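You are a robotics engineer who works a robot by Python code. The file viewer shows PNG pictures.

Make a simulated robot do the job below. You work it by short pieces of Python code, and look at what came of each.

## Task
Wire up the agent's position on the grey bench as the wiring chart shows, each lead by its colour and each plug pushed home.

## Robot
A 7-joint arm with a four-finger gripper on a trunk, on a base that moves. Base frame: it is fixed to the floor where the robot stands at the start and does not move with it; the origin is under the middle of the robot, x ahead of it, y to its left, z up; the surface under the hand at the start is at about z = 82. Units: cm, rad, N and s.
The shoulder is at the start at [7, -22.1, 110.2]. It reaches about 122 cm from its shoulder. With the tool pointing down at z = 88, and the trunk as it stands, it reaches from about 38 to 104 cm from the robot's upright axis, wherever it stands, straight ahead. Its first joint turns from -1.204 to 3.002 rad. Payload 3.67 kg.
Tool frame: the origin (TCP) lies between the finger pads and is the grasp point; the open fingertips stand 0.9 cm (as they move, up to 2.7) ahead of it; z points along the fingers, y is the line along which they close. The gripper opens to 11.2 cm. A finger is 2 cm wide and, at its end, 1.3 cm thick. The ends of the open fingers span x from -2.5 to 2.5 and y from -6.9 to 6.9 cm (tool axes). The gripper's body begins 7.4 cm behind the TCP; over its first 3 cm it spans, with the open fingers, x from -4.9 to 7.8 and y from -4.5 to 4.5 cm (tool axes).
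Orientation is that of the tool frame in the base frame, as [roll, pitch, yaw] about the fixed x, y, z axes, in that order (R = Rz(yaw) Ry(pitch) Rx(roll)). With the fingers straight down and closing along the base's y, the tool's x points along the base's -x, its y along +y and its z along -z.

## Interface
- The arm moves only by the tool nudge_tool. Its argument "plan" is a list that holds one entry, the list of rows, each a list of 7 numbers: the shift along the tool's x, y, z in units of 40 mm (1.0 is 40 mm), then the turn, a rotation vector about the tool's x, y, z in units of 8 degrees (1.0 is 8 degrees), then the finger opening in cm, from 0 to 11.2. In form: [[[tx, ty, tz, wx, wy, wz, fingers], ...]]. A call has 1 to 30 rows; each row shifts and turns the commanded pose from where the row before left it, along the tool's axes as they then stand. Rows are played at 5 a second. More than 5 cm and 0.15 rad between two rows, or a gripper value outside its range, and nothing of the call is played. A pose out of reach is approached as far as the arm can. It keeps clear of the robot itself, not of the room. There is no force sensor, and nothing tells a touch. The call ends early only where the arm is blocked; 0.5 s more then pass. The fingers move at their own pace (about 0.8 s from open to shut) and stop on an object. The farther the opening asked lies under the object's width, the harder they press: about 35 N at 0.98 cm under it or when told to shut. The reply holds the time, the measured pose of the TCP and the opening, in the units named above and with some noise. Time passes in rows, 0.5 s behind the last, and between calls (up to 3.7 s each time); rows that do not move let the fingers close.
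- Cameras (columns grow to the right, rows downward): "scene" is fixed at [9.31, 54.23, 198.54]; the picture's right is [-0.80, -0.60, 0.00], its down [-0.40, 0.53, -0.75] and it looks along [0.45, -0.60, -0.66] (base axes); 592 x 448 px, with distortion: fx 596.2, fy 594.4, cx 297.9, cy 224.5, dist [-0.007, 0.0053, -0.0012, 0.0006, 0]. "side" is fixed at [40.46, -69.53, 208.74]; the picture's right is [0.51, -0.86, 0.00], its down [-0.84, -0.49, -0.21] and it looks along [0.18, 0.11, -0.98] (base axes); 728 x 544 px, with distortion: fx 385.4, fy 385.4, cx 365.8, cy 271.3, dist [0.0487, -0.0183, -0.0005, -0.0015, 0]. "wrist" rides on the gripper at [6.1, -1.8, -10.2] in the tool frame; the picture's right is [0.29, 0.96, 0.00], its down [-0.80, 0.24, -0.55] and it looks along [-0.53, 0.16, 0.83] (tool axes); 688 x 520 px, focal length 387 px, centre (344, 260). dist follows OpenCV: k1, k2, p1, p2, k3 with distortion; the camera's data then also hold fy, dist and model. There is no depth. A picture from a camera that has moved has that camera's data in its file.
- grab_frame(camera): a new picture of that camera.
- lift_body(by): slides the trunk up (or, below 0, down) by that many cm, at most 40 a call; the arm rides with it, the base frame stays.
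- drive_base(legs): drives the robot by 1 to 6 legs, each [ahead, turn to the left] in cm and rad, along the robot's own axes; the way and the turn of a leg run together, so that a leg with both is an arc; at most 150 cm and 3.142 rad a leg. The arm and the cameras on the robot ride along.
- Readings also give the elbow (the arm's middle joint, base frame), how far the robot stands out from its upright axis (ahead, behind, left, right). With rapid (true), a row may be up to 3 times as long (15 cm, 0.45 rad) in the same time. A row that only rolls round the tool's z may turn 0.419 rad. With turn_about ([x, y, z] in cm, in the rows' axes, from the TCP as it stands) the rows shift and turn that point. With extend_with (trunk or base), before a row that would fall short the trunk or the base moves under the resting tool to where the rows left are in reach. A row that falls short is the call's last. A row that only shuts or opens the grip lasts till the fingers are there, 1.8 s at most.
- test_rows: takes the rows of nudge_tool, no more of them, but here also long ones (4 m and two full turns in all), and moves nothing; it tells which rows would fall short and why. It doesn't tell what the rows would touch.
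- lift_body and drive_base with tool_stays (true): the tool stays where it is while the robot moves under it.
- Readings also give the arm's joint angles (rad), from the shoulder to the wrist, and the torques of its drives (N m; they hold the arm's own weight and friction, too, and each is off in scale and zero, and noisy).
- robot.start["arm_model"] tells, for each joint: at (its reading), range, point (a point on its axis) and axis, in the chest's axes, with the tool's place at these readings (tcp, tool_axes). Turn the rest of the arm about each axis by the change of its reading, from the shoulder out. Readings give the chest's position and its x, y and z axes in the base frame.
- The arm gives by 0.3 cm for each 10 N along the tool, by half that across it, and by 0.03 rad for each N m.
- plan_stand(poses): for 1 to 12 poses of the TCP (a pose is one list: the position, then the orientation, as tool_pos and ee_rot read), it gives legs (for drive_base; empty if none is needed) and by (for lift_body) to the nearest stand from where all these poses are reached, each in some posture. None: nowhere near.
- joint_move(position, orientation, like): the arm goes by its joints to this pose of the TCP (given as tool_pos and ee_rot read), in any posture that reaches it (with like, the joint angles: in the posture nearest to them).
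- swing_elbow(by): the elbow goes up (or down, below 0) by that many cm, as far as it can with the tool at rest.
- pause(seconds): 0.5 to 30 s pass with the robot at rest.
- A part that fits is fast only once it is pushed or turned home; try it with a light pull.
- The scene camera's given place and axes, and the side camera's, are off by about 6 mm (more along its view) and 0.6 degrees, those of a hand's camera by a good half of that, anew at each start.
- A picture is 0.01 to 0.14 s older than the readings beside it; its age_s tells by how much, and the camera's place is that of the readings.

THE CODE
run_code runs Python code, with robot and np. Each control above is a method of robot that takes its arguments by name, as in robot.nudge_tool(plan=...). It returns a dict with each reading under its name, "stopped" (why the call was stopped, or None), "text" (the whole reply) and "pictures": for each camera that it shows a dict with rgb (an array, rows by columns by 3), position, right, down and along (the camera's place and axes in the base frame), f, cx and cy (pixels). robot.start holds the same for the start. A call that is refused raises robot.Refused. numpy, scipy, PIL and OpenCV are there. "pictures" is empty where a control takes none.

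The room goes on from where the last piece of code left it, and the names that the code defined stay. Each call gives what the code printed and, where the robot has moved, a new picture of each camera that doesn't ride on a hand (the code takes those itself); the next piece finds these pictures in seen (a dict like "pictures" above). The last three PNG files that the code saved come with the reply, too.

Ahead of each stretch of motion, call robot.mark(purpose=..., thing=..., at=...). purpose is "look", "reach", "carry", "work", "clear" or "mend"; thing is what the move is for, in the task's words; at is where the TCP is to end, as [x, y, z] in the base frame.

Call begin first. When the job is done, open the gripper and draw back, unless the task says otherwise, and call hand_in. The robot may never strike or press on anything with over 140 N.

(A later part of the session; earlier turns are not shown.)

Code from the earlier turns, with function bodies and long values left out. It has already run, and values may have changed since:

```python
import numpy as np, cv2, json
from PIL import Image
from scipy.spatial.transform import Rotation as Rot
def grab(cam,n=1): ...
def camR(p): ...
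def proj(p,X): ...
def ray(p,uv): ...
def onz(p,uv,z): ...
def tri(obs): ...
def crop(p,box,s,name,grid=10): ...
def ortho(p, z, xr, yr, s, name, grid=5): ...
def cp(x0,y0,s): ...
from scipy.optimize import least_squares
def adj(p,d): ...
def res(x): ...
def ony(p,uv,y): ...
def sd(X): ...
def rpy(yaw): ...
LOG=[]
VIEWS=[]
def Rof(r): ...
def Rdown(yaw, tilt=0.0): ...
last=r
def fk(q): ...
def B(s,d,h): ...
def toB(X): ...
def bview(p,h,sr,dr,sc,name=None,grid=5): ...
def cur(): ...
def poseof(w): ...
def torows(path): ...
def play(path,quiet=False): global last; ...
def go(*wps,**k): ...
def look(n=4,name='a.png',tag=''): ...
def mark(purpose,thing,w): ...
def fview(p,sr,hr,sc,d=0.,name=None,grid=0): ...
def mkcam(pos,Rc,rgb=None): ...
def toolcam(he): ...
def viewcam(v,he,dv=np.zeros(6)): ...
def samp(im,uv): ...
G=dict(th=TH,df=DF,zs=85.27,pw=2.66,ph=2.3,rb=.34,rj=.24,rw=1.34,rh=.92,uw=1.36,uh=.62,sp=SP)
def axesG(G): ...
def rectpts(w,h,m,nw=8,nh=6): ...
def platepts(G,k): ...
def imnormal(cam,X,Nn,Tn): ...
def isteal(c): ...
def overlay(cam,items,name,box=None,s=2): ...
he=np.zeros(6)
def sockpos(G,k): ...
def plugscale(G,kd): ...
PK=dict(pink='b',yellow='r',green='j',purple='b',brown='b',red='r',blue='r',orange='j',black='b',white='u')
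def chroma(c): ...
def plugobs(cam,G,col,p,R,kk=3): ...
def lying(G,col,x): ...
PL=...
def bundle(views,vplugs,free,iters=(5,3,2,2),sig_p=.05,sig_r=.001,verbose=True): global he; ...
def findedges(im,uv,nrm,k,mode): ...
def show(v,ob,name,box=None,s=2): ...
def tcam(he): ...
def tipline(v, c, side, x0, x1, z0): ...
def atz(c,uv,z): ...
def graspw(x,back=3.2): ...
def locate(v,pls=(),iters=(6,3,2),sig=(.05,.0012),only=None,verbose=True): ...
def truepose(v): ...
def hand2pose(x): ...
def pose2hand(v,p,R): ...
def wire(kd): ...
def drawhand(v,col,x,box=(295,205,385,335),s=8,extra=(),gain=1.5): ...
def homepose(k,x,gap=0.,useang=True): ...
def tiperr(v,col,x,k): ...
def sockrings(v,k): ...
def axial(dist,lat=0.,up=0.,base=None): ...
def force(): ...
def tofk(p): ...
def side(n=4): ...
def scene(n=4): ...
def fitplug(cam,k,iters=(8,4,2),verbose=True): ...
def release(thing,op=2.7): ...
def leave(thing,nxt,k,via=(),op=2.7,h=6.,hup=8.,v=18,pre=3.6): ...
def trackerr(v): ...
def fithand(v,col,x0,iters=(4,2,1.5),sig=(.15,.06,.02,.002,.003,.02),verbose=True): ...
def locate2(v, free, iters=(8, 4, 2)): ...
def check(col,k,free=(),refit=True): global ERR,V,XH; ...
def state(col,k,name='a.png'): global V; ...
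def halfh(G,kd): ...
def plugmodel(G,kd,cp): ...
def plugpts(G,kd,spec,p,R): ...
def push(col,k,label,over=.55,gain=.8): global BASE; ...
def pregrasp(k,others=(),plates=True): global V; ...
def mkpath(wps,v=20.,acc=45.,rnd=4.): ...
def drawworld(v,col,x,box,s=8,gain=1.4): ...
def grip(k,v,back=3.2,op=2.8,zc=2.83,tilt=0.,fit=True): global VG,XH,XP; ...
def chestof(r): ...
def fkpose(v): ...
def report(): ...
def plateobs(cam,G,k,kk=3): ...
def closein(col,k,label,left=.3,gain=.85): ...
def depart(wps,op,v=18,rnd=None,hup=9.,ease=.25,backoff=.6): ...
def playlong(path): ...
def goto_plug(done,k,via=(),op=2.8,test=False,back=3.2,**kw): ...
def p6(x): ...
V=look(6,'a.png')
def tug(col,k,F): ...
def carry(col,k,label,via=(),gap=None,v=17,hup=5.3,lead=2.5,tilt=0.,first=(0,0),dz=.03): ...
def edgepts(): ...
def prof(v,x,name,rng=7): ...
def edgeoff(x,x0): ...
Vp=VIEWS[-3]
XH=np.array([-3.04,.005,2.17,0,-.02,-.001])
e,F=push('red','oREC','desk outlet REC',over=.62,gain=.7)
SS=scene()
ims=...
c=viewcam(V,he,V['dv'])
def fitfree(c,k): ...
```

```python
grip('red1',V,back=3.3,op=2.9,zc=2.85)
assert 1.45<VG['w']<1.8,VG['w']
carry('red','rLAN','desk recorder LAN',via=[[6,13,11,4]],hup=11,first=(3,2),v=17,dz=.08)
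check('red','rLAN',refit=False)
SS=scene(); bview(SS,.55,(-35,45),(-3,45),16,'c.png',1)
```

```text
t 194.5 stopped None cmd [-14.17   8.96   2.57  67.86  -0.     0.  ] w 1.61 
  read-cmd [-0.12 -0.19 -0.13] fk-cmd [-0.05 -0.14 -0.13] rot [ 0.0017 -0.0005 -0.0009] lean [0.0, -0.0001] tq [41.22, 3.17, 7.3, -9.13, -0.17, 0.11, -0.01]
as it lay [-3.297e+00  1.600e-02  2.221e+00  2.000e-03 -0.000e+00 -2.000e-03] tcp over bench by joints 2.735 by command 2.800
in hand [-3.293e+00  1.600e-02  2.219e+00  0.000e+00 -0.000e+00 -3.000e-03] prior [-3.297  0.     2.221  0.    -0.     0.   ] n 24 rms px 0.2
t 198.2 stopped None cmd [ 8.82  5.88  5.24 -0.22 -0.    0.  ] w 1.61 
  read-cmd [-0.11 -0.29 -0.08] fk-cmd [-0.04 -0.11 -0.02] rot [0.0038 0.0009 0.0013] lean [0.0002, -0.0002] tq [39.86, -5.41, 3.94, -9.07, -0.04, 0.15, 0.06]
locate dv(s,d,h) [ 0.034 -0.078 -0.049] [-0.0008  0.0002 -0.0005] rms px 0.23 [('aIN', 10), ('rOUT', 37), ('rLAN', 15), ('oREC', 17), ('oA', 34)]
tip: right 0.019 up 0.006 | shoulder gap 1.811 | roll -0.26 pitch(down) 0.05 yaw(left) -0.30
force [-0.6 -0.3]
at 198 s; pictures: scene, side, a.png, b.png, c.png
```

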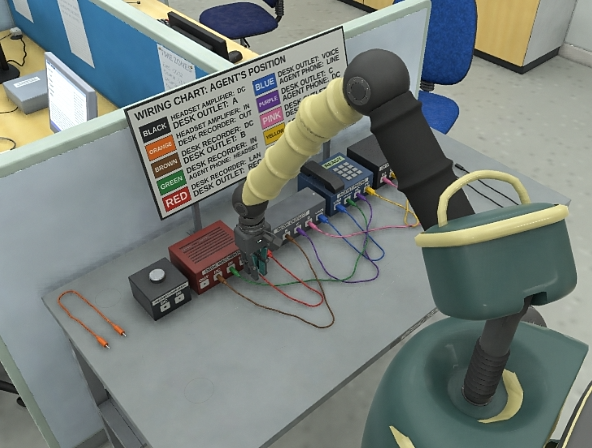

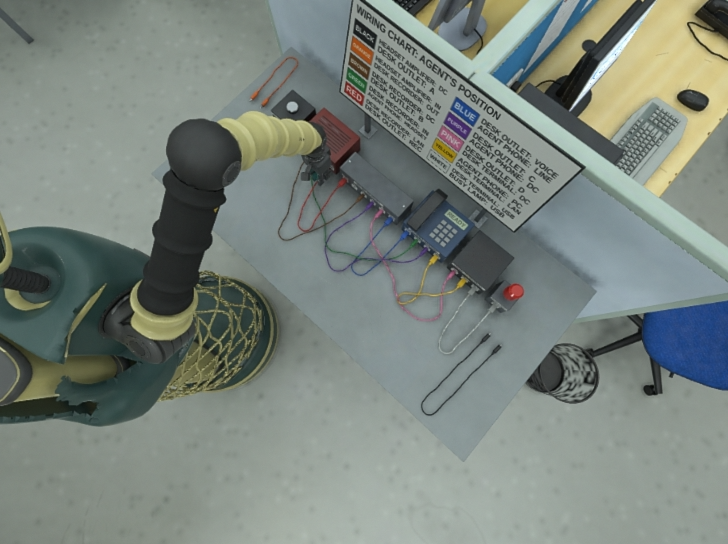

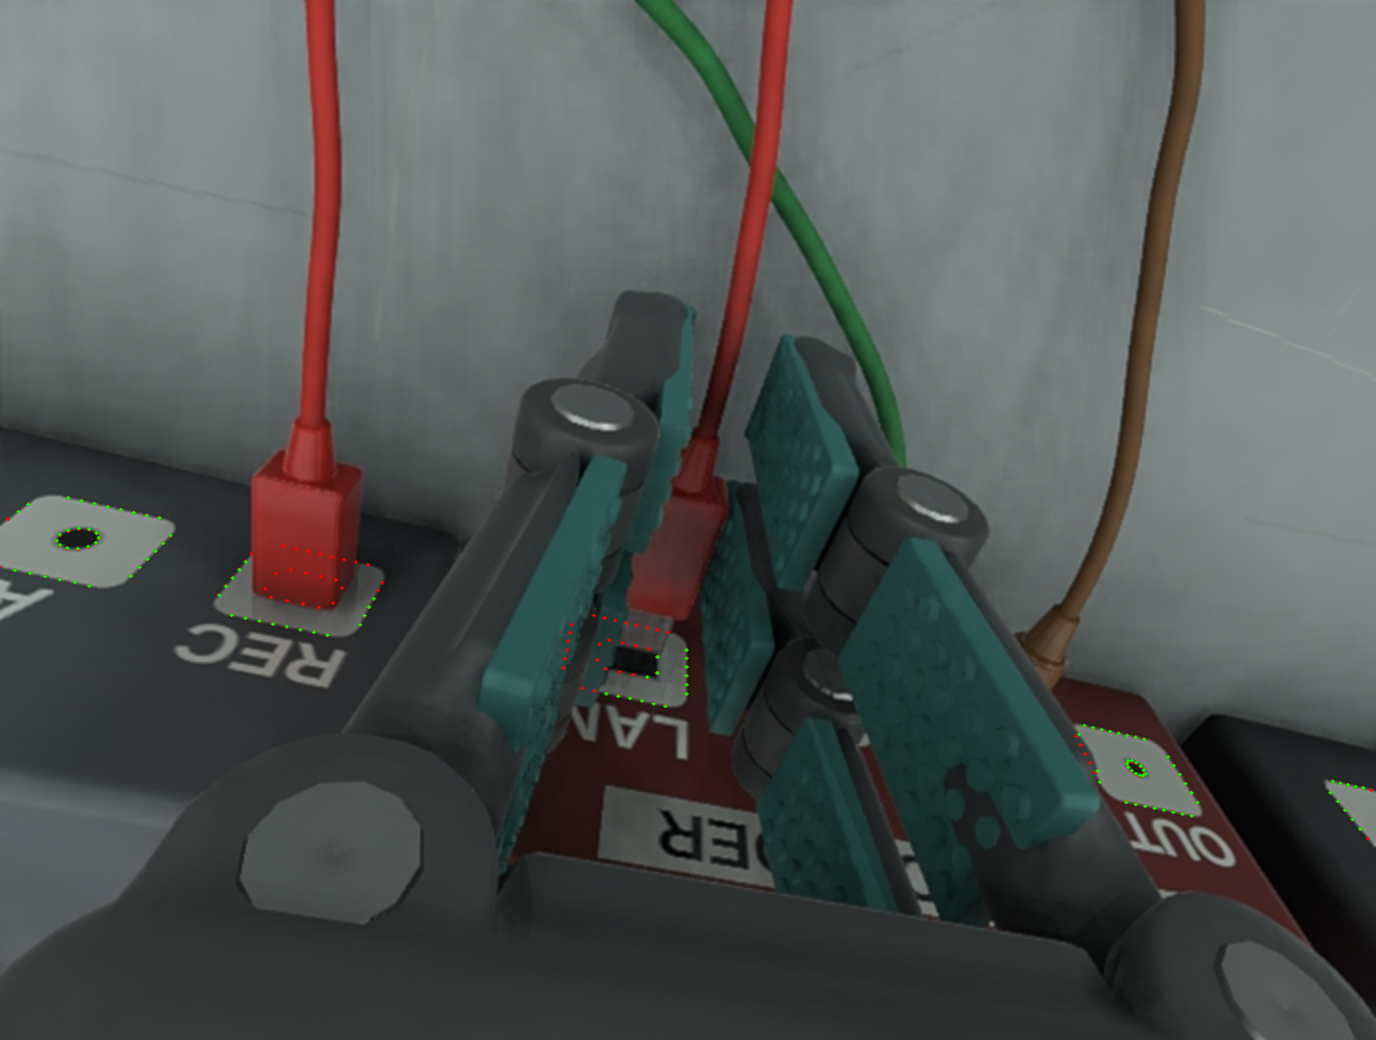

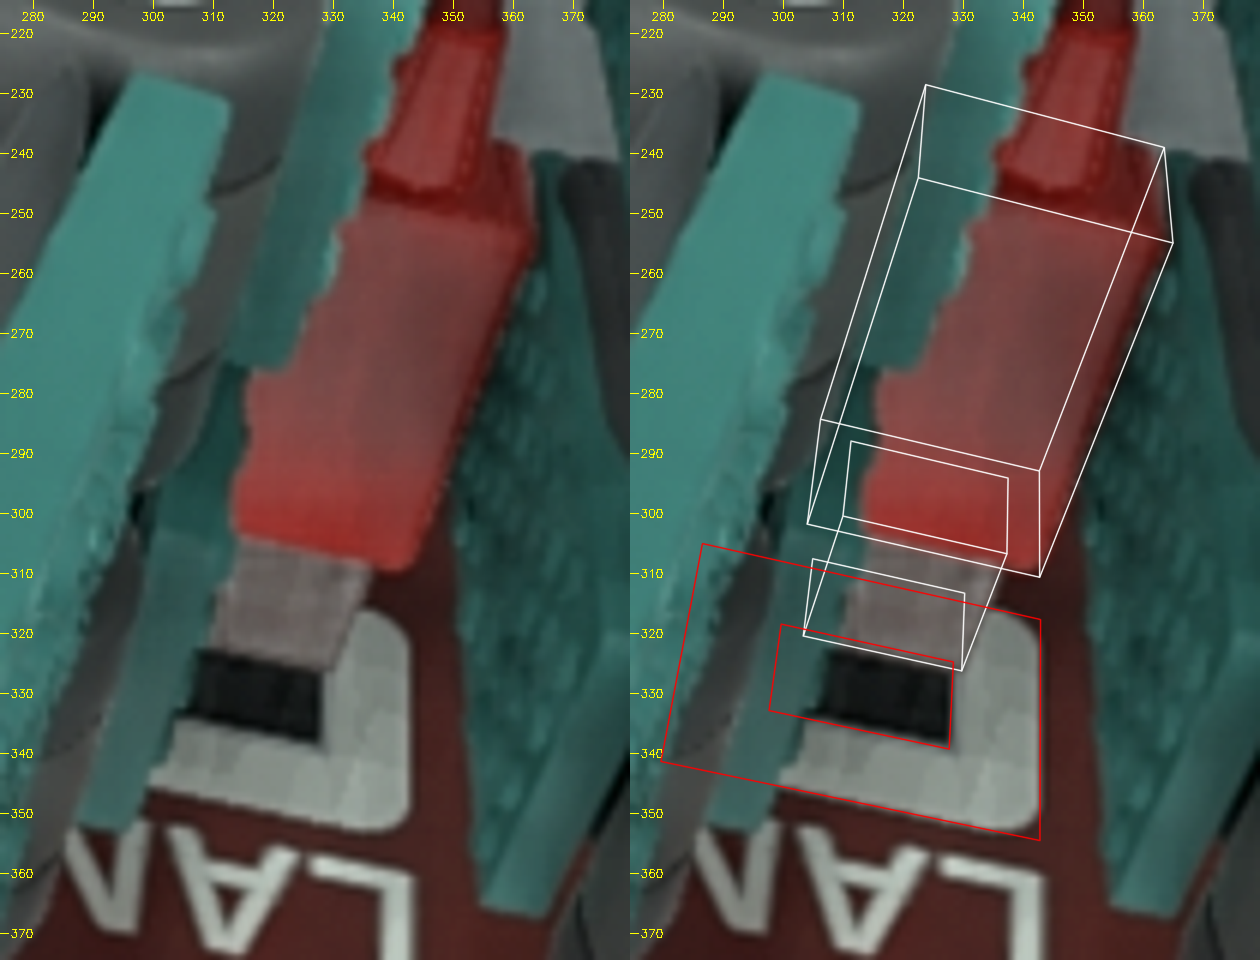

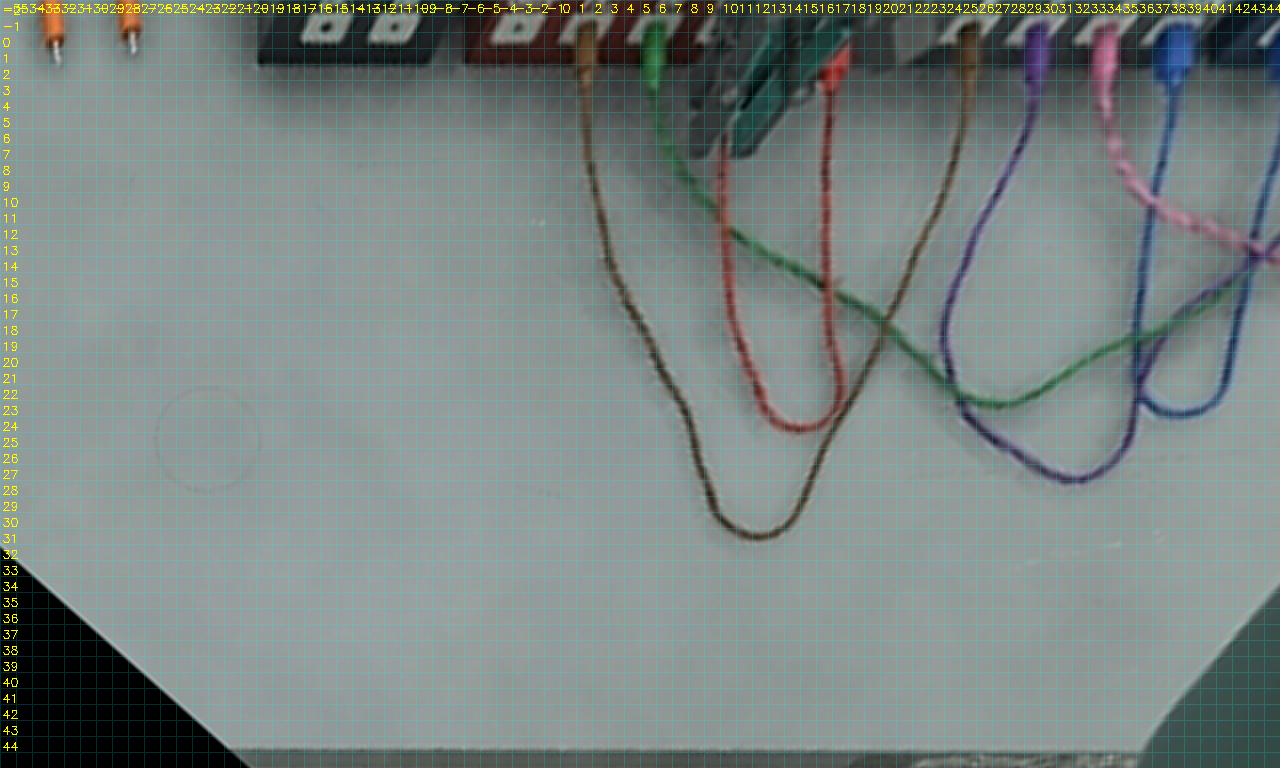

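```python
e,F=push('red','rLAN','desk recorder LAN',over=.66,gain=.7)
if abs(e[1])<.12 and F[0]>9: tug('red','rLAN',F)
print(np.round(last['joint angles'],3)); print({k:last[k] for k in last if k not in ('pictures','text')})
print([ (j['at'],j['range']) for j in robot.start['arm_model']['joints']] if 'joints' in robot.start['arm_model'] else robot.start['arm_model'])
```

```text
t 199.7 stopped None cmd [ 8.82  3.41  5.23 -0.22 -0.    0.  ] w 1.61 
  read-cmd [ 0.02  0.42 -0.19] fk-cmd [-0.12  0.3  -0.09] rot [0.0055 0.0107 0.0017] lean [-0.0012, -0.0002] tq [43.07, -4.13, 4.1, -20.66, -0.86, 4.89, -0.04]
tip: right 0.001 up -0.032 | shoulder gap -0.019 | roll -0.29 pitch(down) 0.61 yaw(left) -0.33
force [19.6 -1.3]
t 200.4 stopped None cmd [ 8.81  4.29  5.23 -0.22 -0.    0.  ] w 1.61 
  read-cmd [-0.08 -0.45 -0.21] fk-cmd [-0.03 -0.26 -0.04] rot [ 0.0047 -0.0048  0.0036] lean [0.0009, -0.0007] tq [39.17, -5.87, 5.88, -5.4, 0.34, -1.59, -0.07]
tip: right -0.007 up -0.020 | shoulder gap -0.000 | roll -0.27 pitch(down) -0.24 yaw(left) -0.35
force [-8.3 -0.7]
[ 2.44   0.141  0.03   1.852 -0.237 -0.595  0.339]
{'stopped': None, 'time': 200.4, 'tool_pos': [86.07, -26.62, 87.27], 'ee_rot': [-3.138, 0.007, 2.935], 'gripper_width': 1.61, 'joint angles': [2.44, 0.141, 0.03, 1.852, -0.237, -0.595, 0.339], 'joint torques': [39.17, -5.87, 5.88, -5.4, 0.34, -1.59, -0.07], 'elbow': [55.96, -29.16, 147.06], "joints allow a turn about the tool's z of": [2.269, -4.014], 'trunk travel left (down, up)': [-55.0, 29.0], 'robot x, y, heading': [13.16, 0.03, 0.008], 'stands out': [79.0, 28.0, 30.0, 36.0], 'chest position': [12.9, -0.09, 110.04], 'chest axes': [[1.0, 0.0016, -0.0009], [-0.0016, 1.0, 0.0007], [0.0009, -0.0007, 1.0]]}
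{'at': [2.8695, 0.06318, 0.01641, 1.75109, -0.07243, -1.11998, 0.03054], 'range': [[-1.15192, 2.96706], [-0.40143, 2.56563], [-2.56563, 2.56563], [0.03491, 2.51327], [-2.86234, 2.86234], [-2.00713, 2.00713], [-3.00197, 3.00197]], 'point': [[6.98, -13.58, 0.01], [6.98, -22.11, 0.02], [11.17, -23.09, 15.01], [24.45, -25.32, 49.03], [39.86, -25.11, 45.62], [69.23, -24.22, 31.4], [69.23, -24.22, 25.9]], 'axis': [[0.0, -1.0, 0.0003], [0.9632, -0.0001, -0.2687], [0.2681, -0.0628, 0.9613], [0.0011, 0.9979, 0.0648], [0.8997, 0.0273, -0.4356], [0.0305, -0.9995, 0.0003], [0.0002, -0.0003, -1.0]], 'slides': [False, False, False, False, False, False, False], 'tcp': [69.23, -24.23, 9.25], 'tool_axes': [[-1.0, 0.0, -0.0002], [0.0, 1.0, -0.0003], [0.0002, -0.0003, -1.0]]}
at 200 s; pictures: scene, side, a.png, b.png
```

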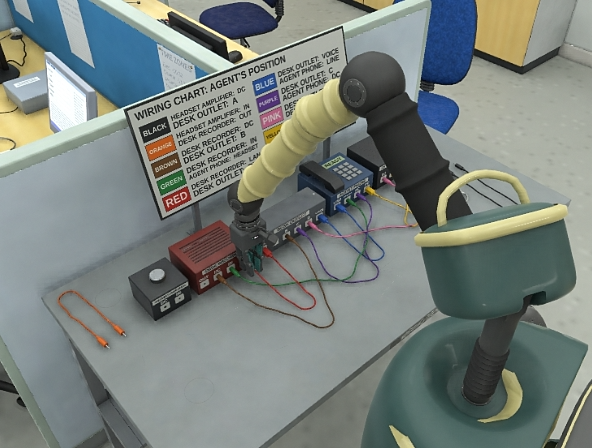

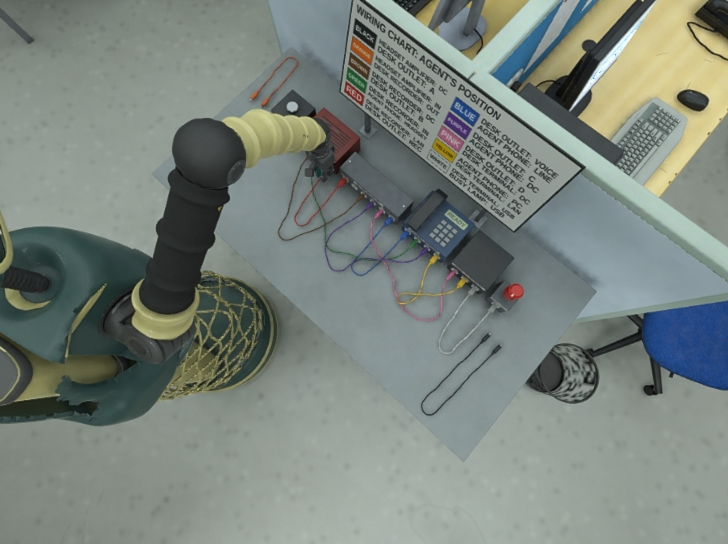

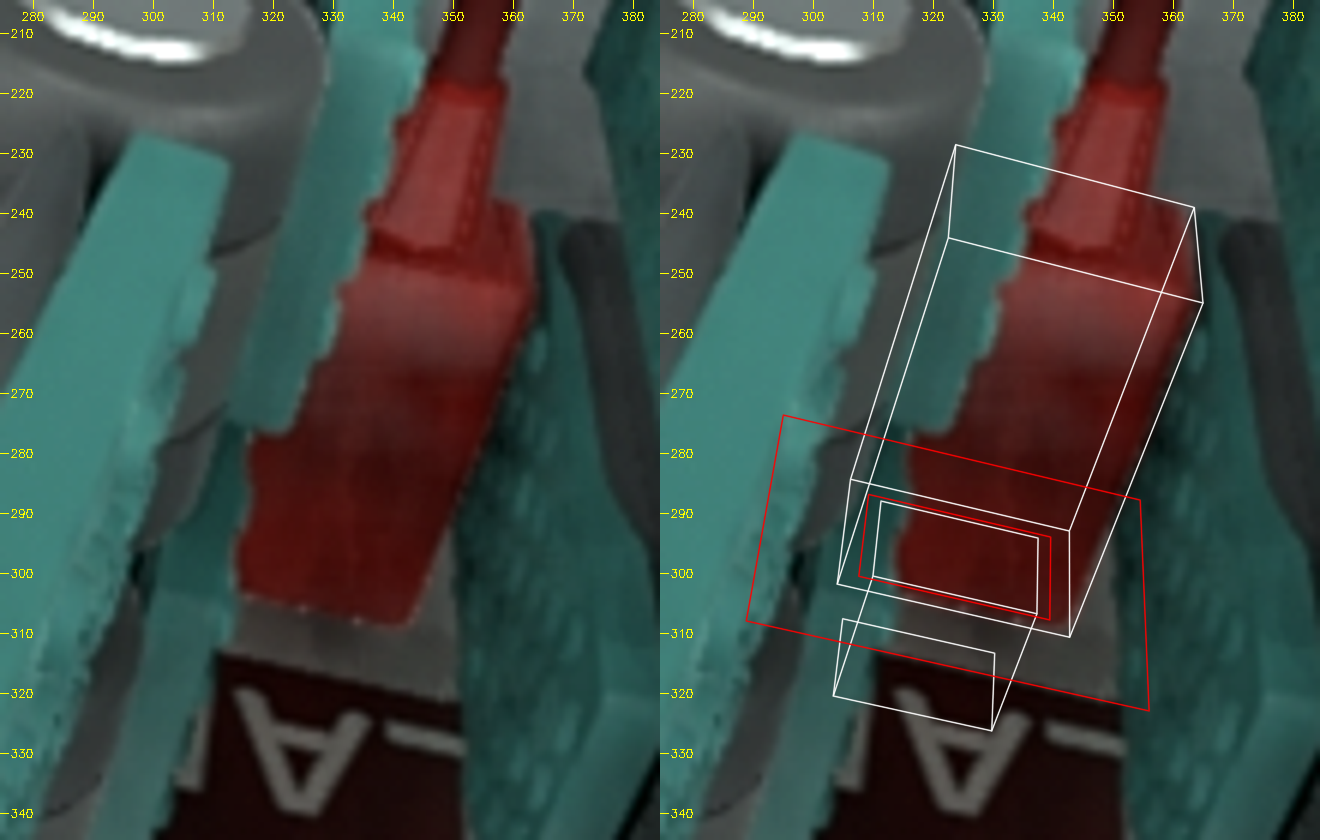

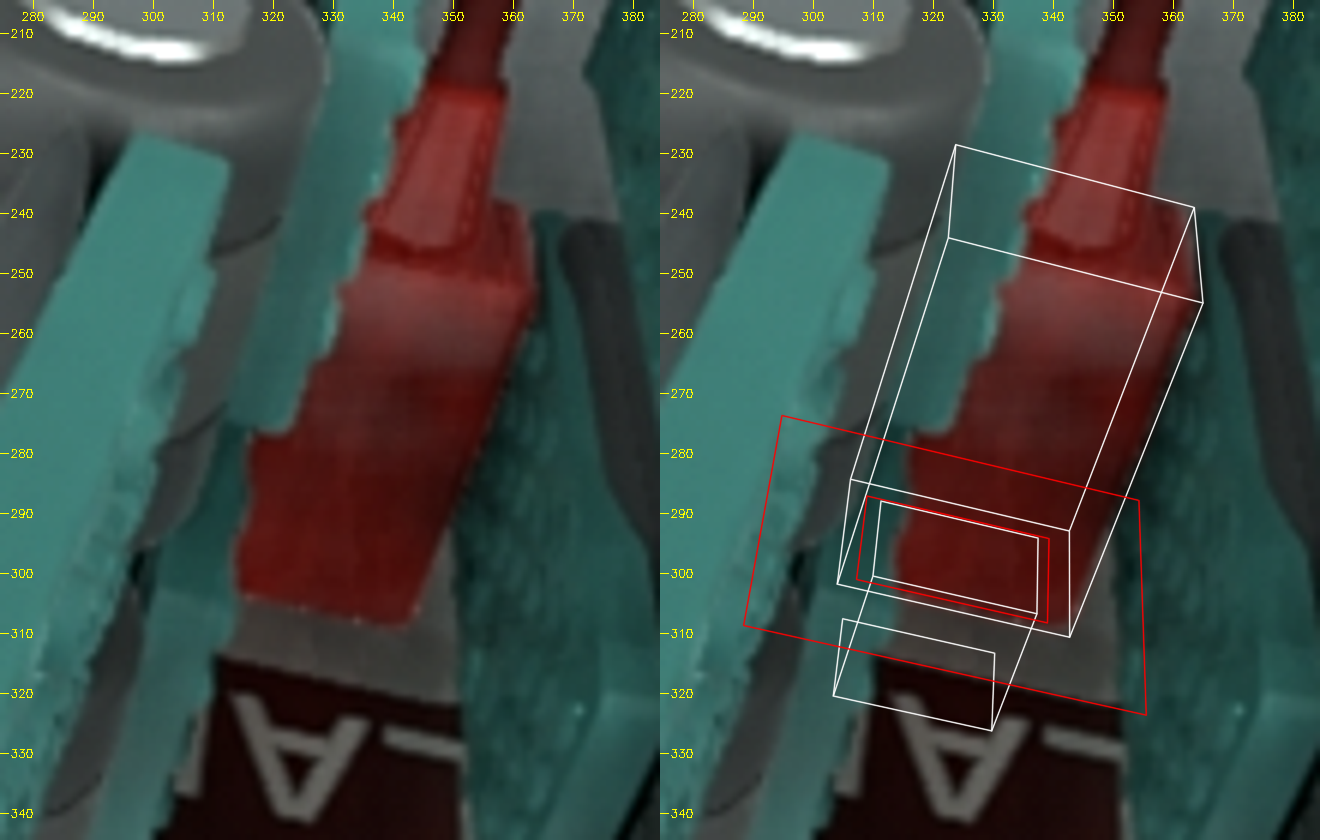

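```python
for i in range(len(LOG)-1,len(LOG)-45,-3):
    print(np.round(LOG[i]['cmd'][:4],1),np.round(LOG[i]['r']['joint angles'],2),np.round(LOG[i]['r']['elbow']))
def tst(path,n=25):
    idx=np.unique(np.linspace(0,len(path)-1,n).astype(int)); return robot.test_rows(plan=[torows(path[idx])])['text']
for k in ('orange2','orange1'):
    g=graspw(PL[k],3.2)
    for ps in (PL[k][2],PL[k][2]-360):
        p=depart([[-20,8,12,ps*.7,0,3.6],[g[0],g[1],6,ps,0,3.6],[g[0],g[1],2.6,ps,0,3.6]],2.9)
        print(k,round(ps),len(p),tst(p))
SS=scene(); DS=side()
Image.fromarray(SS['rgb'][100:448,0:330]).resize((1155,1218),Image.BICUBIC).save('a.png')
Image.fromarray(DS['rgb'][0:260,100:420]).resize((1280,1040),Image.BICUBIC).save('b.png')
```

```text
[ 8.8  4.3  5.2 -0.2] [ 2.44  0.14  0.03  1.85 -0.24 -0.6   0.34] [ 56. -29. 147.]
[-14.2   9.    2.6  67.9] [ 2.31  0.04  0.42  1.78 -0.56 -0.66 -0.26] [ 61. -23. 143.]
[15.5  3.1  5.2 -0.2] [ 2.45  0.23 -0.03  1.84 -0.27 -0.62  0.26] [ 55. -34. 147.]
[-15.5  10.8   6.  -22.8] [ 2.46 -0.24  0.2   1.81  0.1  -0.62  0.83] [ 54.  -9. 147.]
[ 0.4  5.4  5.1 -0.2] [ 2.43 -0.09  0.    1.84  0.13 -0.59  0.17] [ 57. -17. 147.]
[23.9  4.1  5.2 -0.2] [ 2.46  0.19 -0.22  1.85 -0.02 -0.58 -0.07] [ 55. -33. 148.]
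[23.9  5.6  5.  -0.2] [ 2.48  0.19 -0.23  1.89 -0.02 -0.56 -0.07] [ 54. -33. 148.]
[ 4.8  4.1  5.2 -0.2] [ 2.4  -0.21 -0.19  1.83  0.48 -0.65 -0.19] [ 57. -12. 145.]
[ 4.7  6.   5.1 -0.2] [ 2.43 -0.22 -0.18  1.88  0.5  -0.63 -0.21] [ 56. -12. 146.]
[28.   4.4  5.1 -0.2] [ 2.4   0.04 -0.44  1.84  0.46 -0.63 -0.53] [ 58. -26. 146.]
[ 6.7 13.7  2.5 52.7] [ 2.48 -0.08 -0.07  2.07  0.26 -0.43 -0.96] [ 55. -18. 149.]
[52.1  3.3  5.2 -0.2] [ 2.36  0.34 -0.64  1.61  0.33 -0.76 -0.73] [ 56. -41. 142.]
[ 9.7 13.9  6.   3.8] [ 2.52 -0.22 -0.22  2.1   0.62 -0.55 -0.47] [ 52. -12. 150.]
[47.9  3.5  5.2 -0.2] [ 2.37  0.28 -0.62  1.67  0.37 -0.73 -0.71] [ 57. -39. 143.]
[18.8 10.6  2.5  3.4] [ 2.43 -0.07 -0.32  2.03  0.56 -0.51 -0.56] [ 57. -20. 147.]
orange2 187 30 every row is in reach
orange2 -173 28 would fall short: row 21, 22, 23, 24, 25 (row 21: the arm would meet the robot's body; short by 1.8 cm and 0.105 rad; another posture of the arm reaches the last pose; with extend_with the robot looks for a place from which the rows are in reach)
orange1 186 30 every row is in reach
orange1 -174 28 would fall short: row 20, 21, 22, 23, 24, 25 (row 20: the arm would meet the robot's body; short by 0.6 cm and 0.035 rad; another posture of the arm reaches the last pose; with extend_with the robot looks for a place from which the rows are in reach)
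at 200 s; pictures: scene, side, a.png, b.png
```

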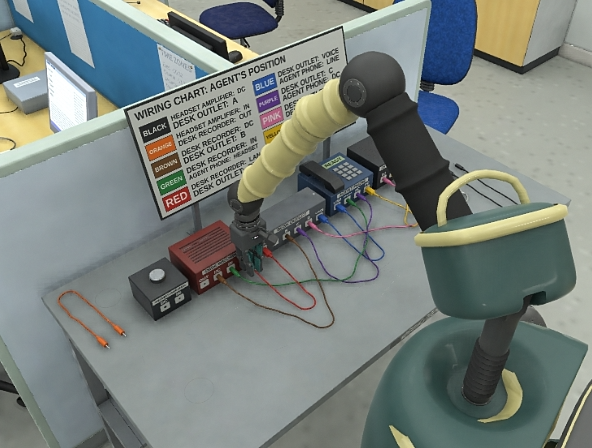

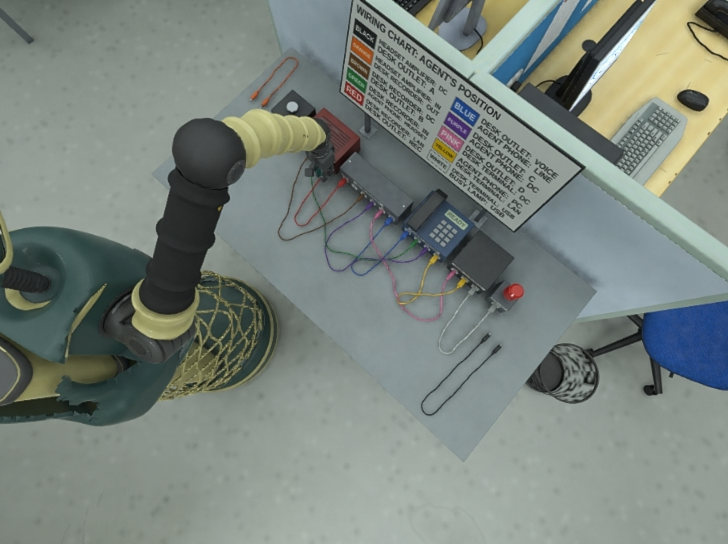

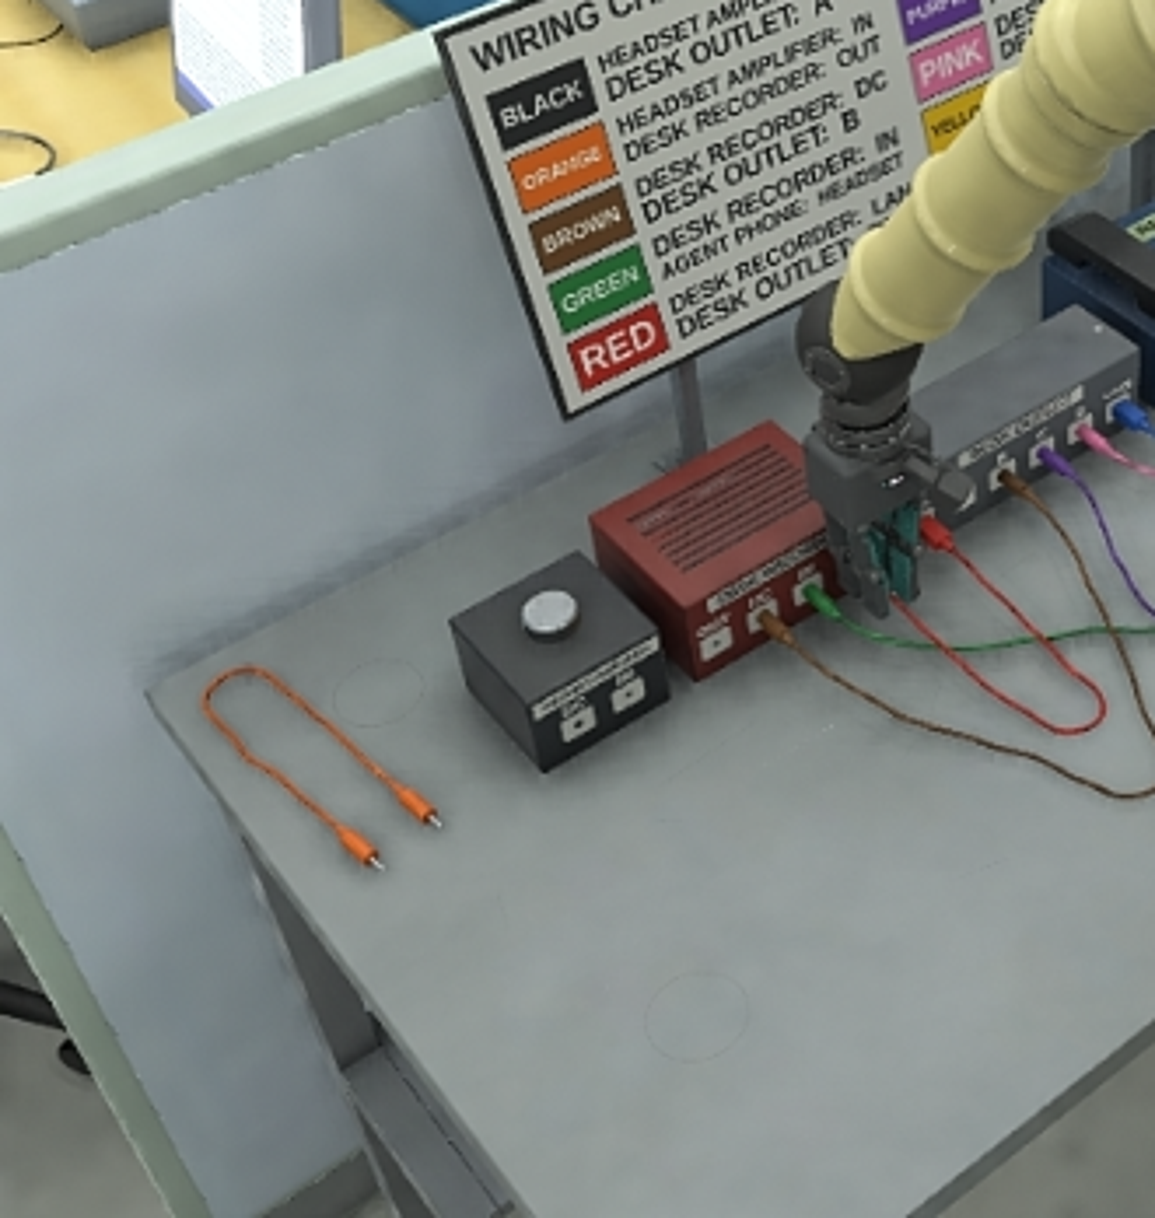

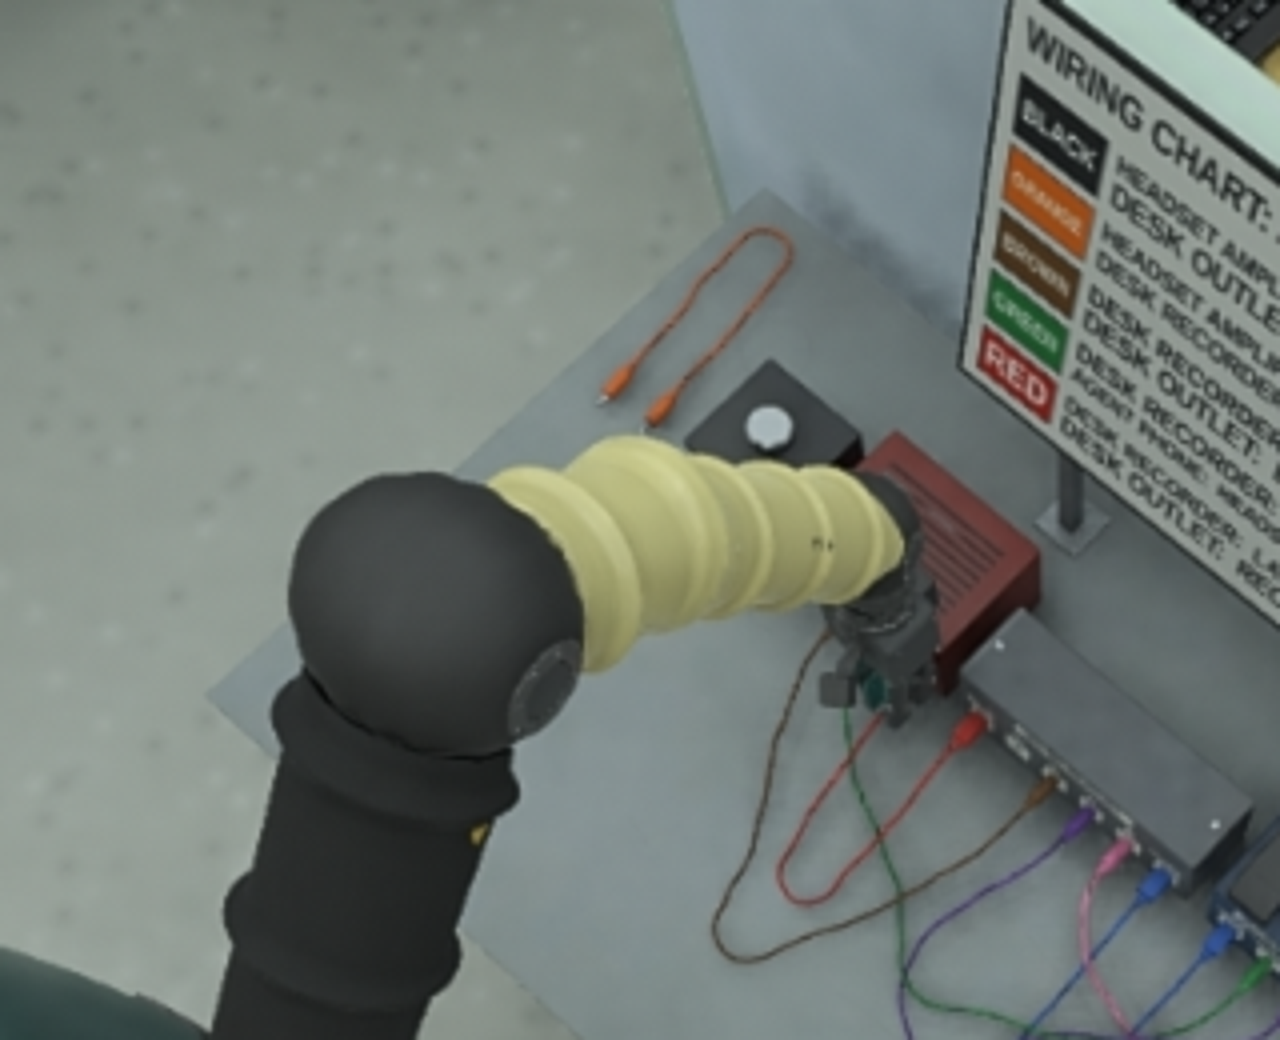

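```python
goto_plug('red lead plug','orange2',via=[[-10,10,11,80,0,3.6],[-27,7,11,150,0,3.6]],op=2.8,v=18,ease=.33,test=True)
pregrasp('orange2',others=('orange1',),plates=False)
print(np.round(last['joint angles'],2))
```

```text
every row is in reach
t 206.7 stopped None cmd [-27.24  -4.52   6.   187.09  -0.     3.6 ] w 3.58 
  read-cmd [-0.07 -0.09 -0.06] fk-cmd [-0.03 -0.09  0.03] rot [-0.003  -0.0029  0.0015] lean [0.0001, -0.0001] tq [52.14, 2.84, 14.37, -9.73, -0.28, 0.28, 0.01]
orange2 [-27.02  -1.18 186.71] was [-26.84  -1.35 187.09] n 43 rms px 0.23
plug not found orange1 4
[ 1.94  0.1   0.89  1.2  -0.94 -1.18 -2.23]
at 207 s; pictures: scene, side, a.png
```

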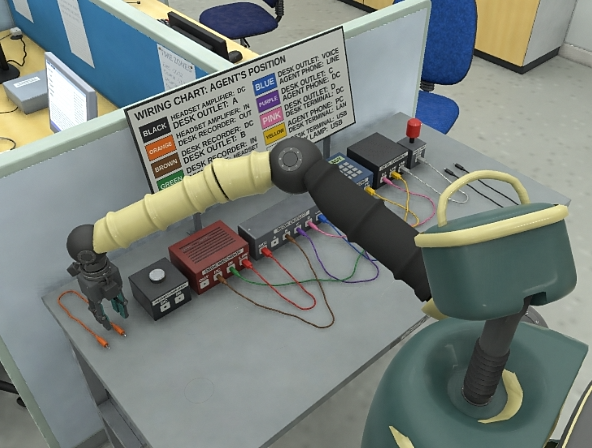

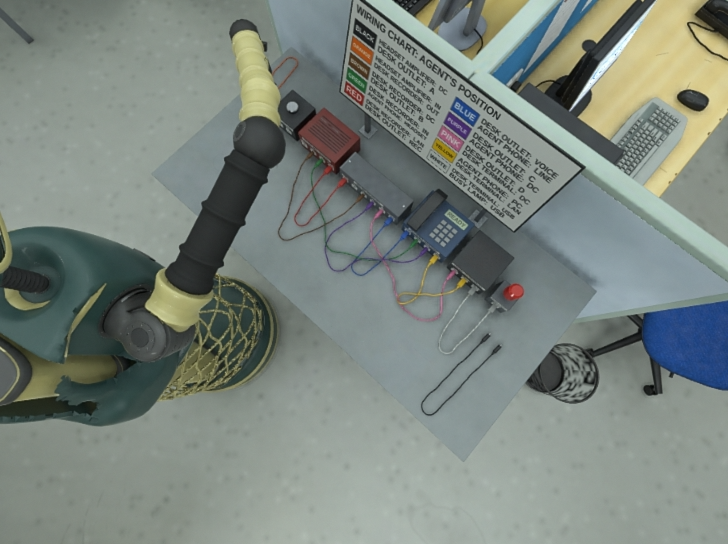

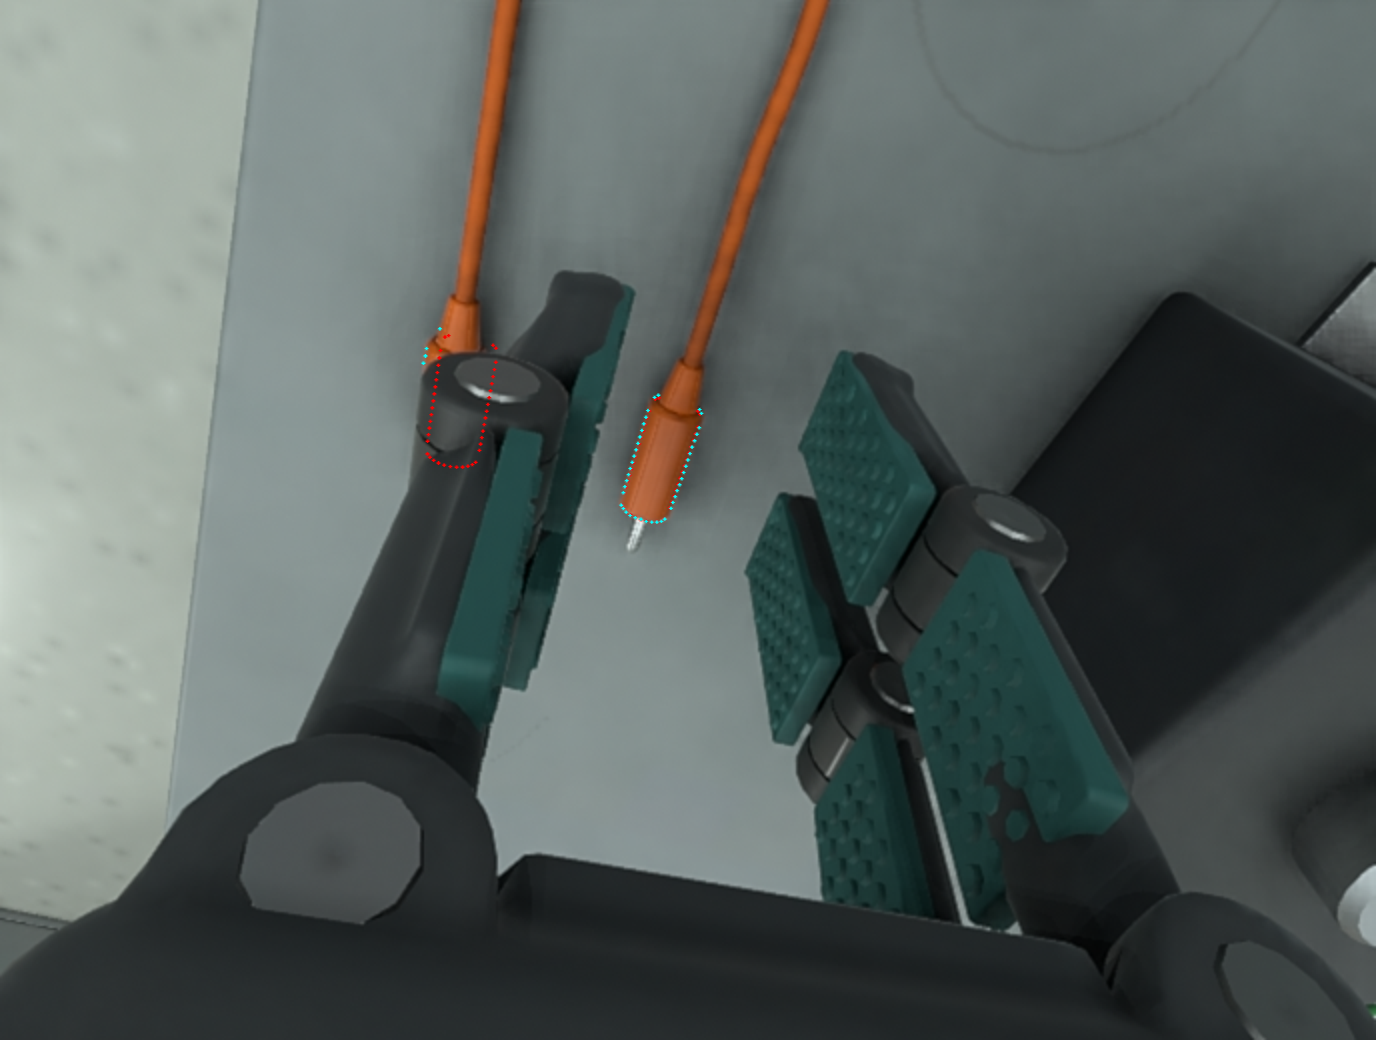

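```python
print(last['elbow'])
grip('orange2',V,back=3.2,op=2.8,zc=2.83)
assert 1.0<VG['w']<1.4,VG['w']
Image.fromarray(drawhand(VG,'orange',XH,box=(275,205,385,345),s=6,gain=1.1)).save('a.png')
ims=[np.array(Image.fromarray(np.clip(v['rgb'][205:345,295:380]*1.2,0,255).astype(np.uint8)).resize((510,840),Image.BICUBIC)) for v in (VIEWS[58],VG)]
Image.fromarray(np.hstack(ims)).save('b.png')
c_=cur(); hp=homepose('rOUT',np.r_[XH[:3],0,0,0],2.2)
p=mkpath([[c_[0],c_[1]+4,11,c_[3]-5,0,0],[-23,18,13,95,0,0],[-7,18,10,12,0,0],hp+[0,2.5,0,0,0,0],hp],v=16,acc=35,rnd=[4,6,6,2])
print(len(p),tst(p)); print(np.round(p[::3],1))
```

```text
[69.21, -24.31, 127.03]
t 208.5 stopped None cmd [-27.38  -4.31   2.55 186.71  -0.     0.  ] w 1.24 
  read-cmd [-0.03 -0.26 -0.1 ] fk-cmd [ 0.1  -0.13 -0.04] rot [-0.0003 -0.0004  0.0032] lean [0.0001, -0.0002] tq [50.78, 1.9, 15.0, -9.24, 0.0, 0.21, -0.1]
as it lay [-3.270e+00 -1.190e-01  2.166e+00 -0.000e+00  0.000e+00  3.000e-03] tcp over bench by joints 2.652 by command 2.780
in hand [-3.263e+00  4.100e-02  2.165e+00  0.000e+00  0.000e+00 -3.000e-03] prior [-3.27   0.     2.166  0.     0.     0.   ] n 13 rms px 0.19
31 every row is in reach
[[-2.740e+01 -4.000e+00  3.200e+00  1.863e+02  0.000e+00  0.000e+00]
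 [-2.720e+01  1.000e-01  1.040e+01  1.788e+02  0.000e+00  0.000e+00]
 [-2.610e+01  5.200e+00  1.160e+01  1.554e+02  0.000e+00  0.000e+00]
 [-2.490e+01  1.020e+01  1.210e+01  1.320e+02  0.000e+00  0.000e+00]
 [-2.370e+01  1.510e+01  1.270e+01  1.087e+02  0.000e+00  0.000e+00]
 [-2.110e+01  1.790e+01  1.260e+01  8.530e+01  0.000e+00  0.000e+00]
 [-1.660e+01  1.800e+01  1.180e+01  6.190e+01  0.000e+00  0.000e+00]
 [-1.210e+01  1.800e+01  1.100e+01  3.850e+01  0.000e+00  0.000e+00]
 [-7.500e+00  1.700e+01  9.600e+00  1.510e+01  0.000e+00  0.000e+00]
 [-4.200e+00  9.700e+00  5.700e+00  1.400e+00  0.000e+00  0.000e+00]
 [-3.700e+00  6.000e+00  5.100e+00 -2.000e-01  0.000e+00  0.000e+00]]
at 209 s; pictures: scene, side, a.png, b.png
```

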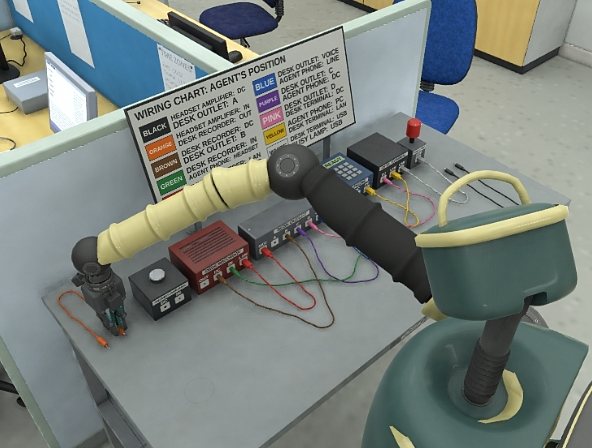

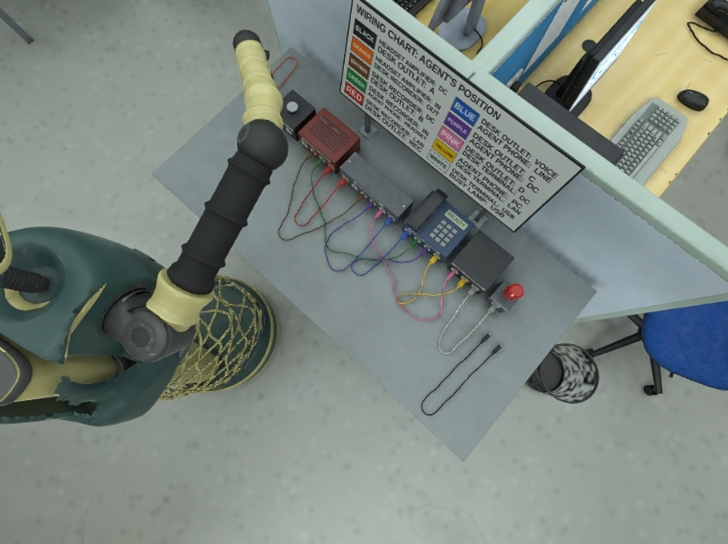

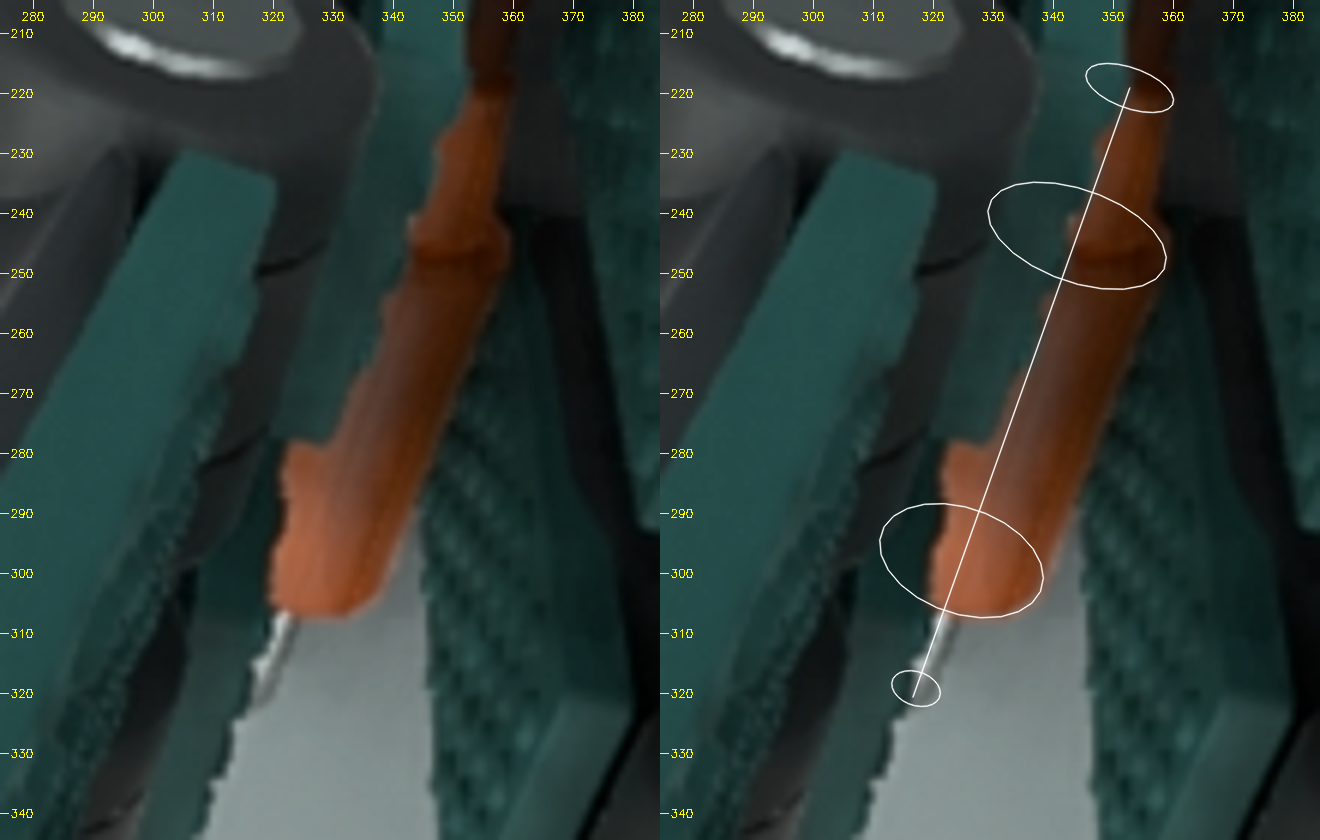

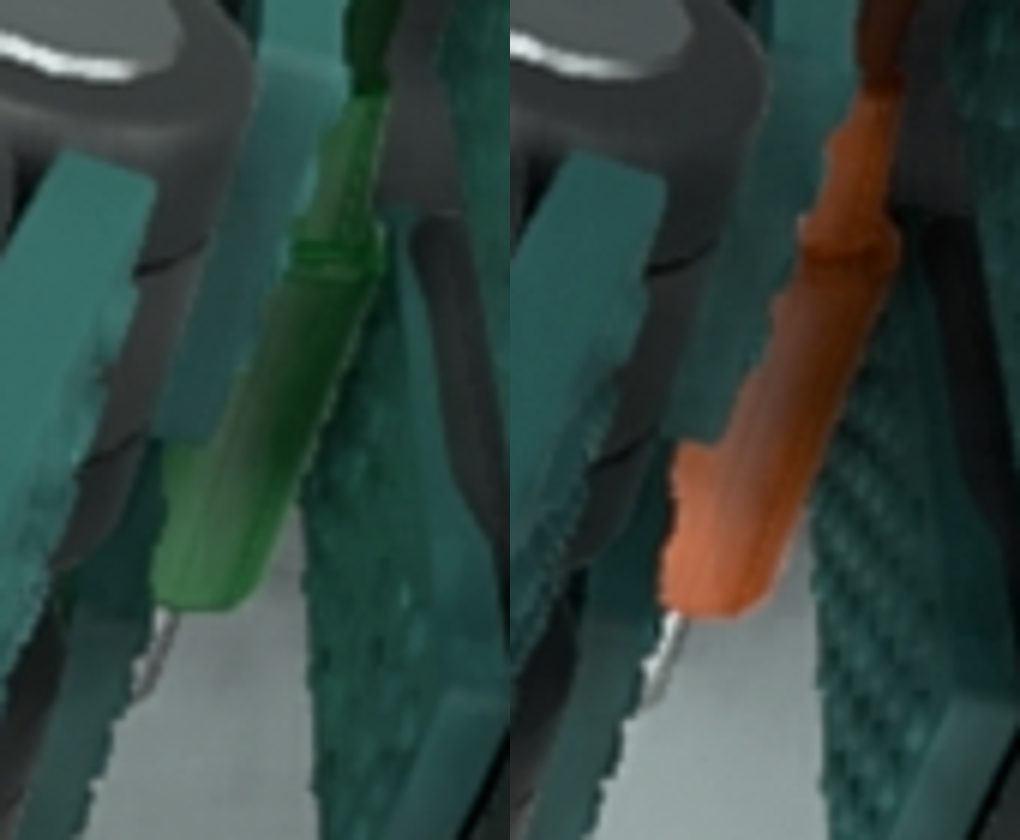

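```python
mark('carry','orange lead plug to desk recorder OUT',hp)
go([c_[0],c_[1]+4,11,c_[3]-5,0,0],[-23,18,13,95,0,0],[-6,16,9.5,6,0,0],v=16,acc=35,rnd=[4,6,6])
V=look(2,'a.png'); SS=scene(); bview(SS,.55,(-42,20),(-26,36),16,'b.png',1)
Image.fromarray(SS['rgb'][220:400,40:280]).resize((1200,900),Image.BICUBIC).save('c.png')
```

```text
t 215.1 stopped None cmd [-6.  16.   9.5  6.  -0.   0. ] w 1.24 
  read-cmd [-0.09 -0.16 -0.14] fk-cmd [-0.06 -0.17  0.06] rot [ 0.0006 -0.0018  0.0034] lean [0.0001, -0.0001] tq [33.12, 5.59, 2.44, -9.57, -0.25, 0.07, 0.08]
at 215 s; pictures: scene, side, a.png, b.png, c.png
```

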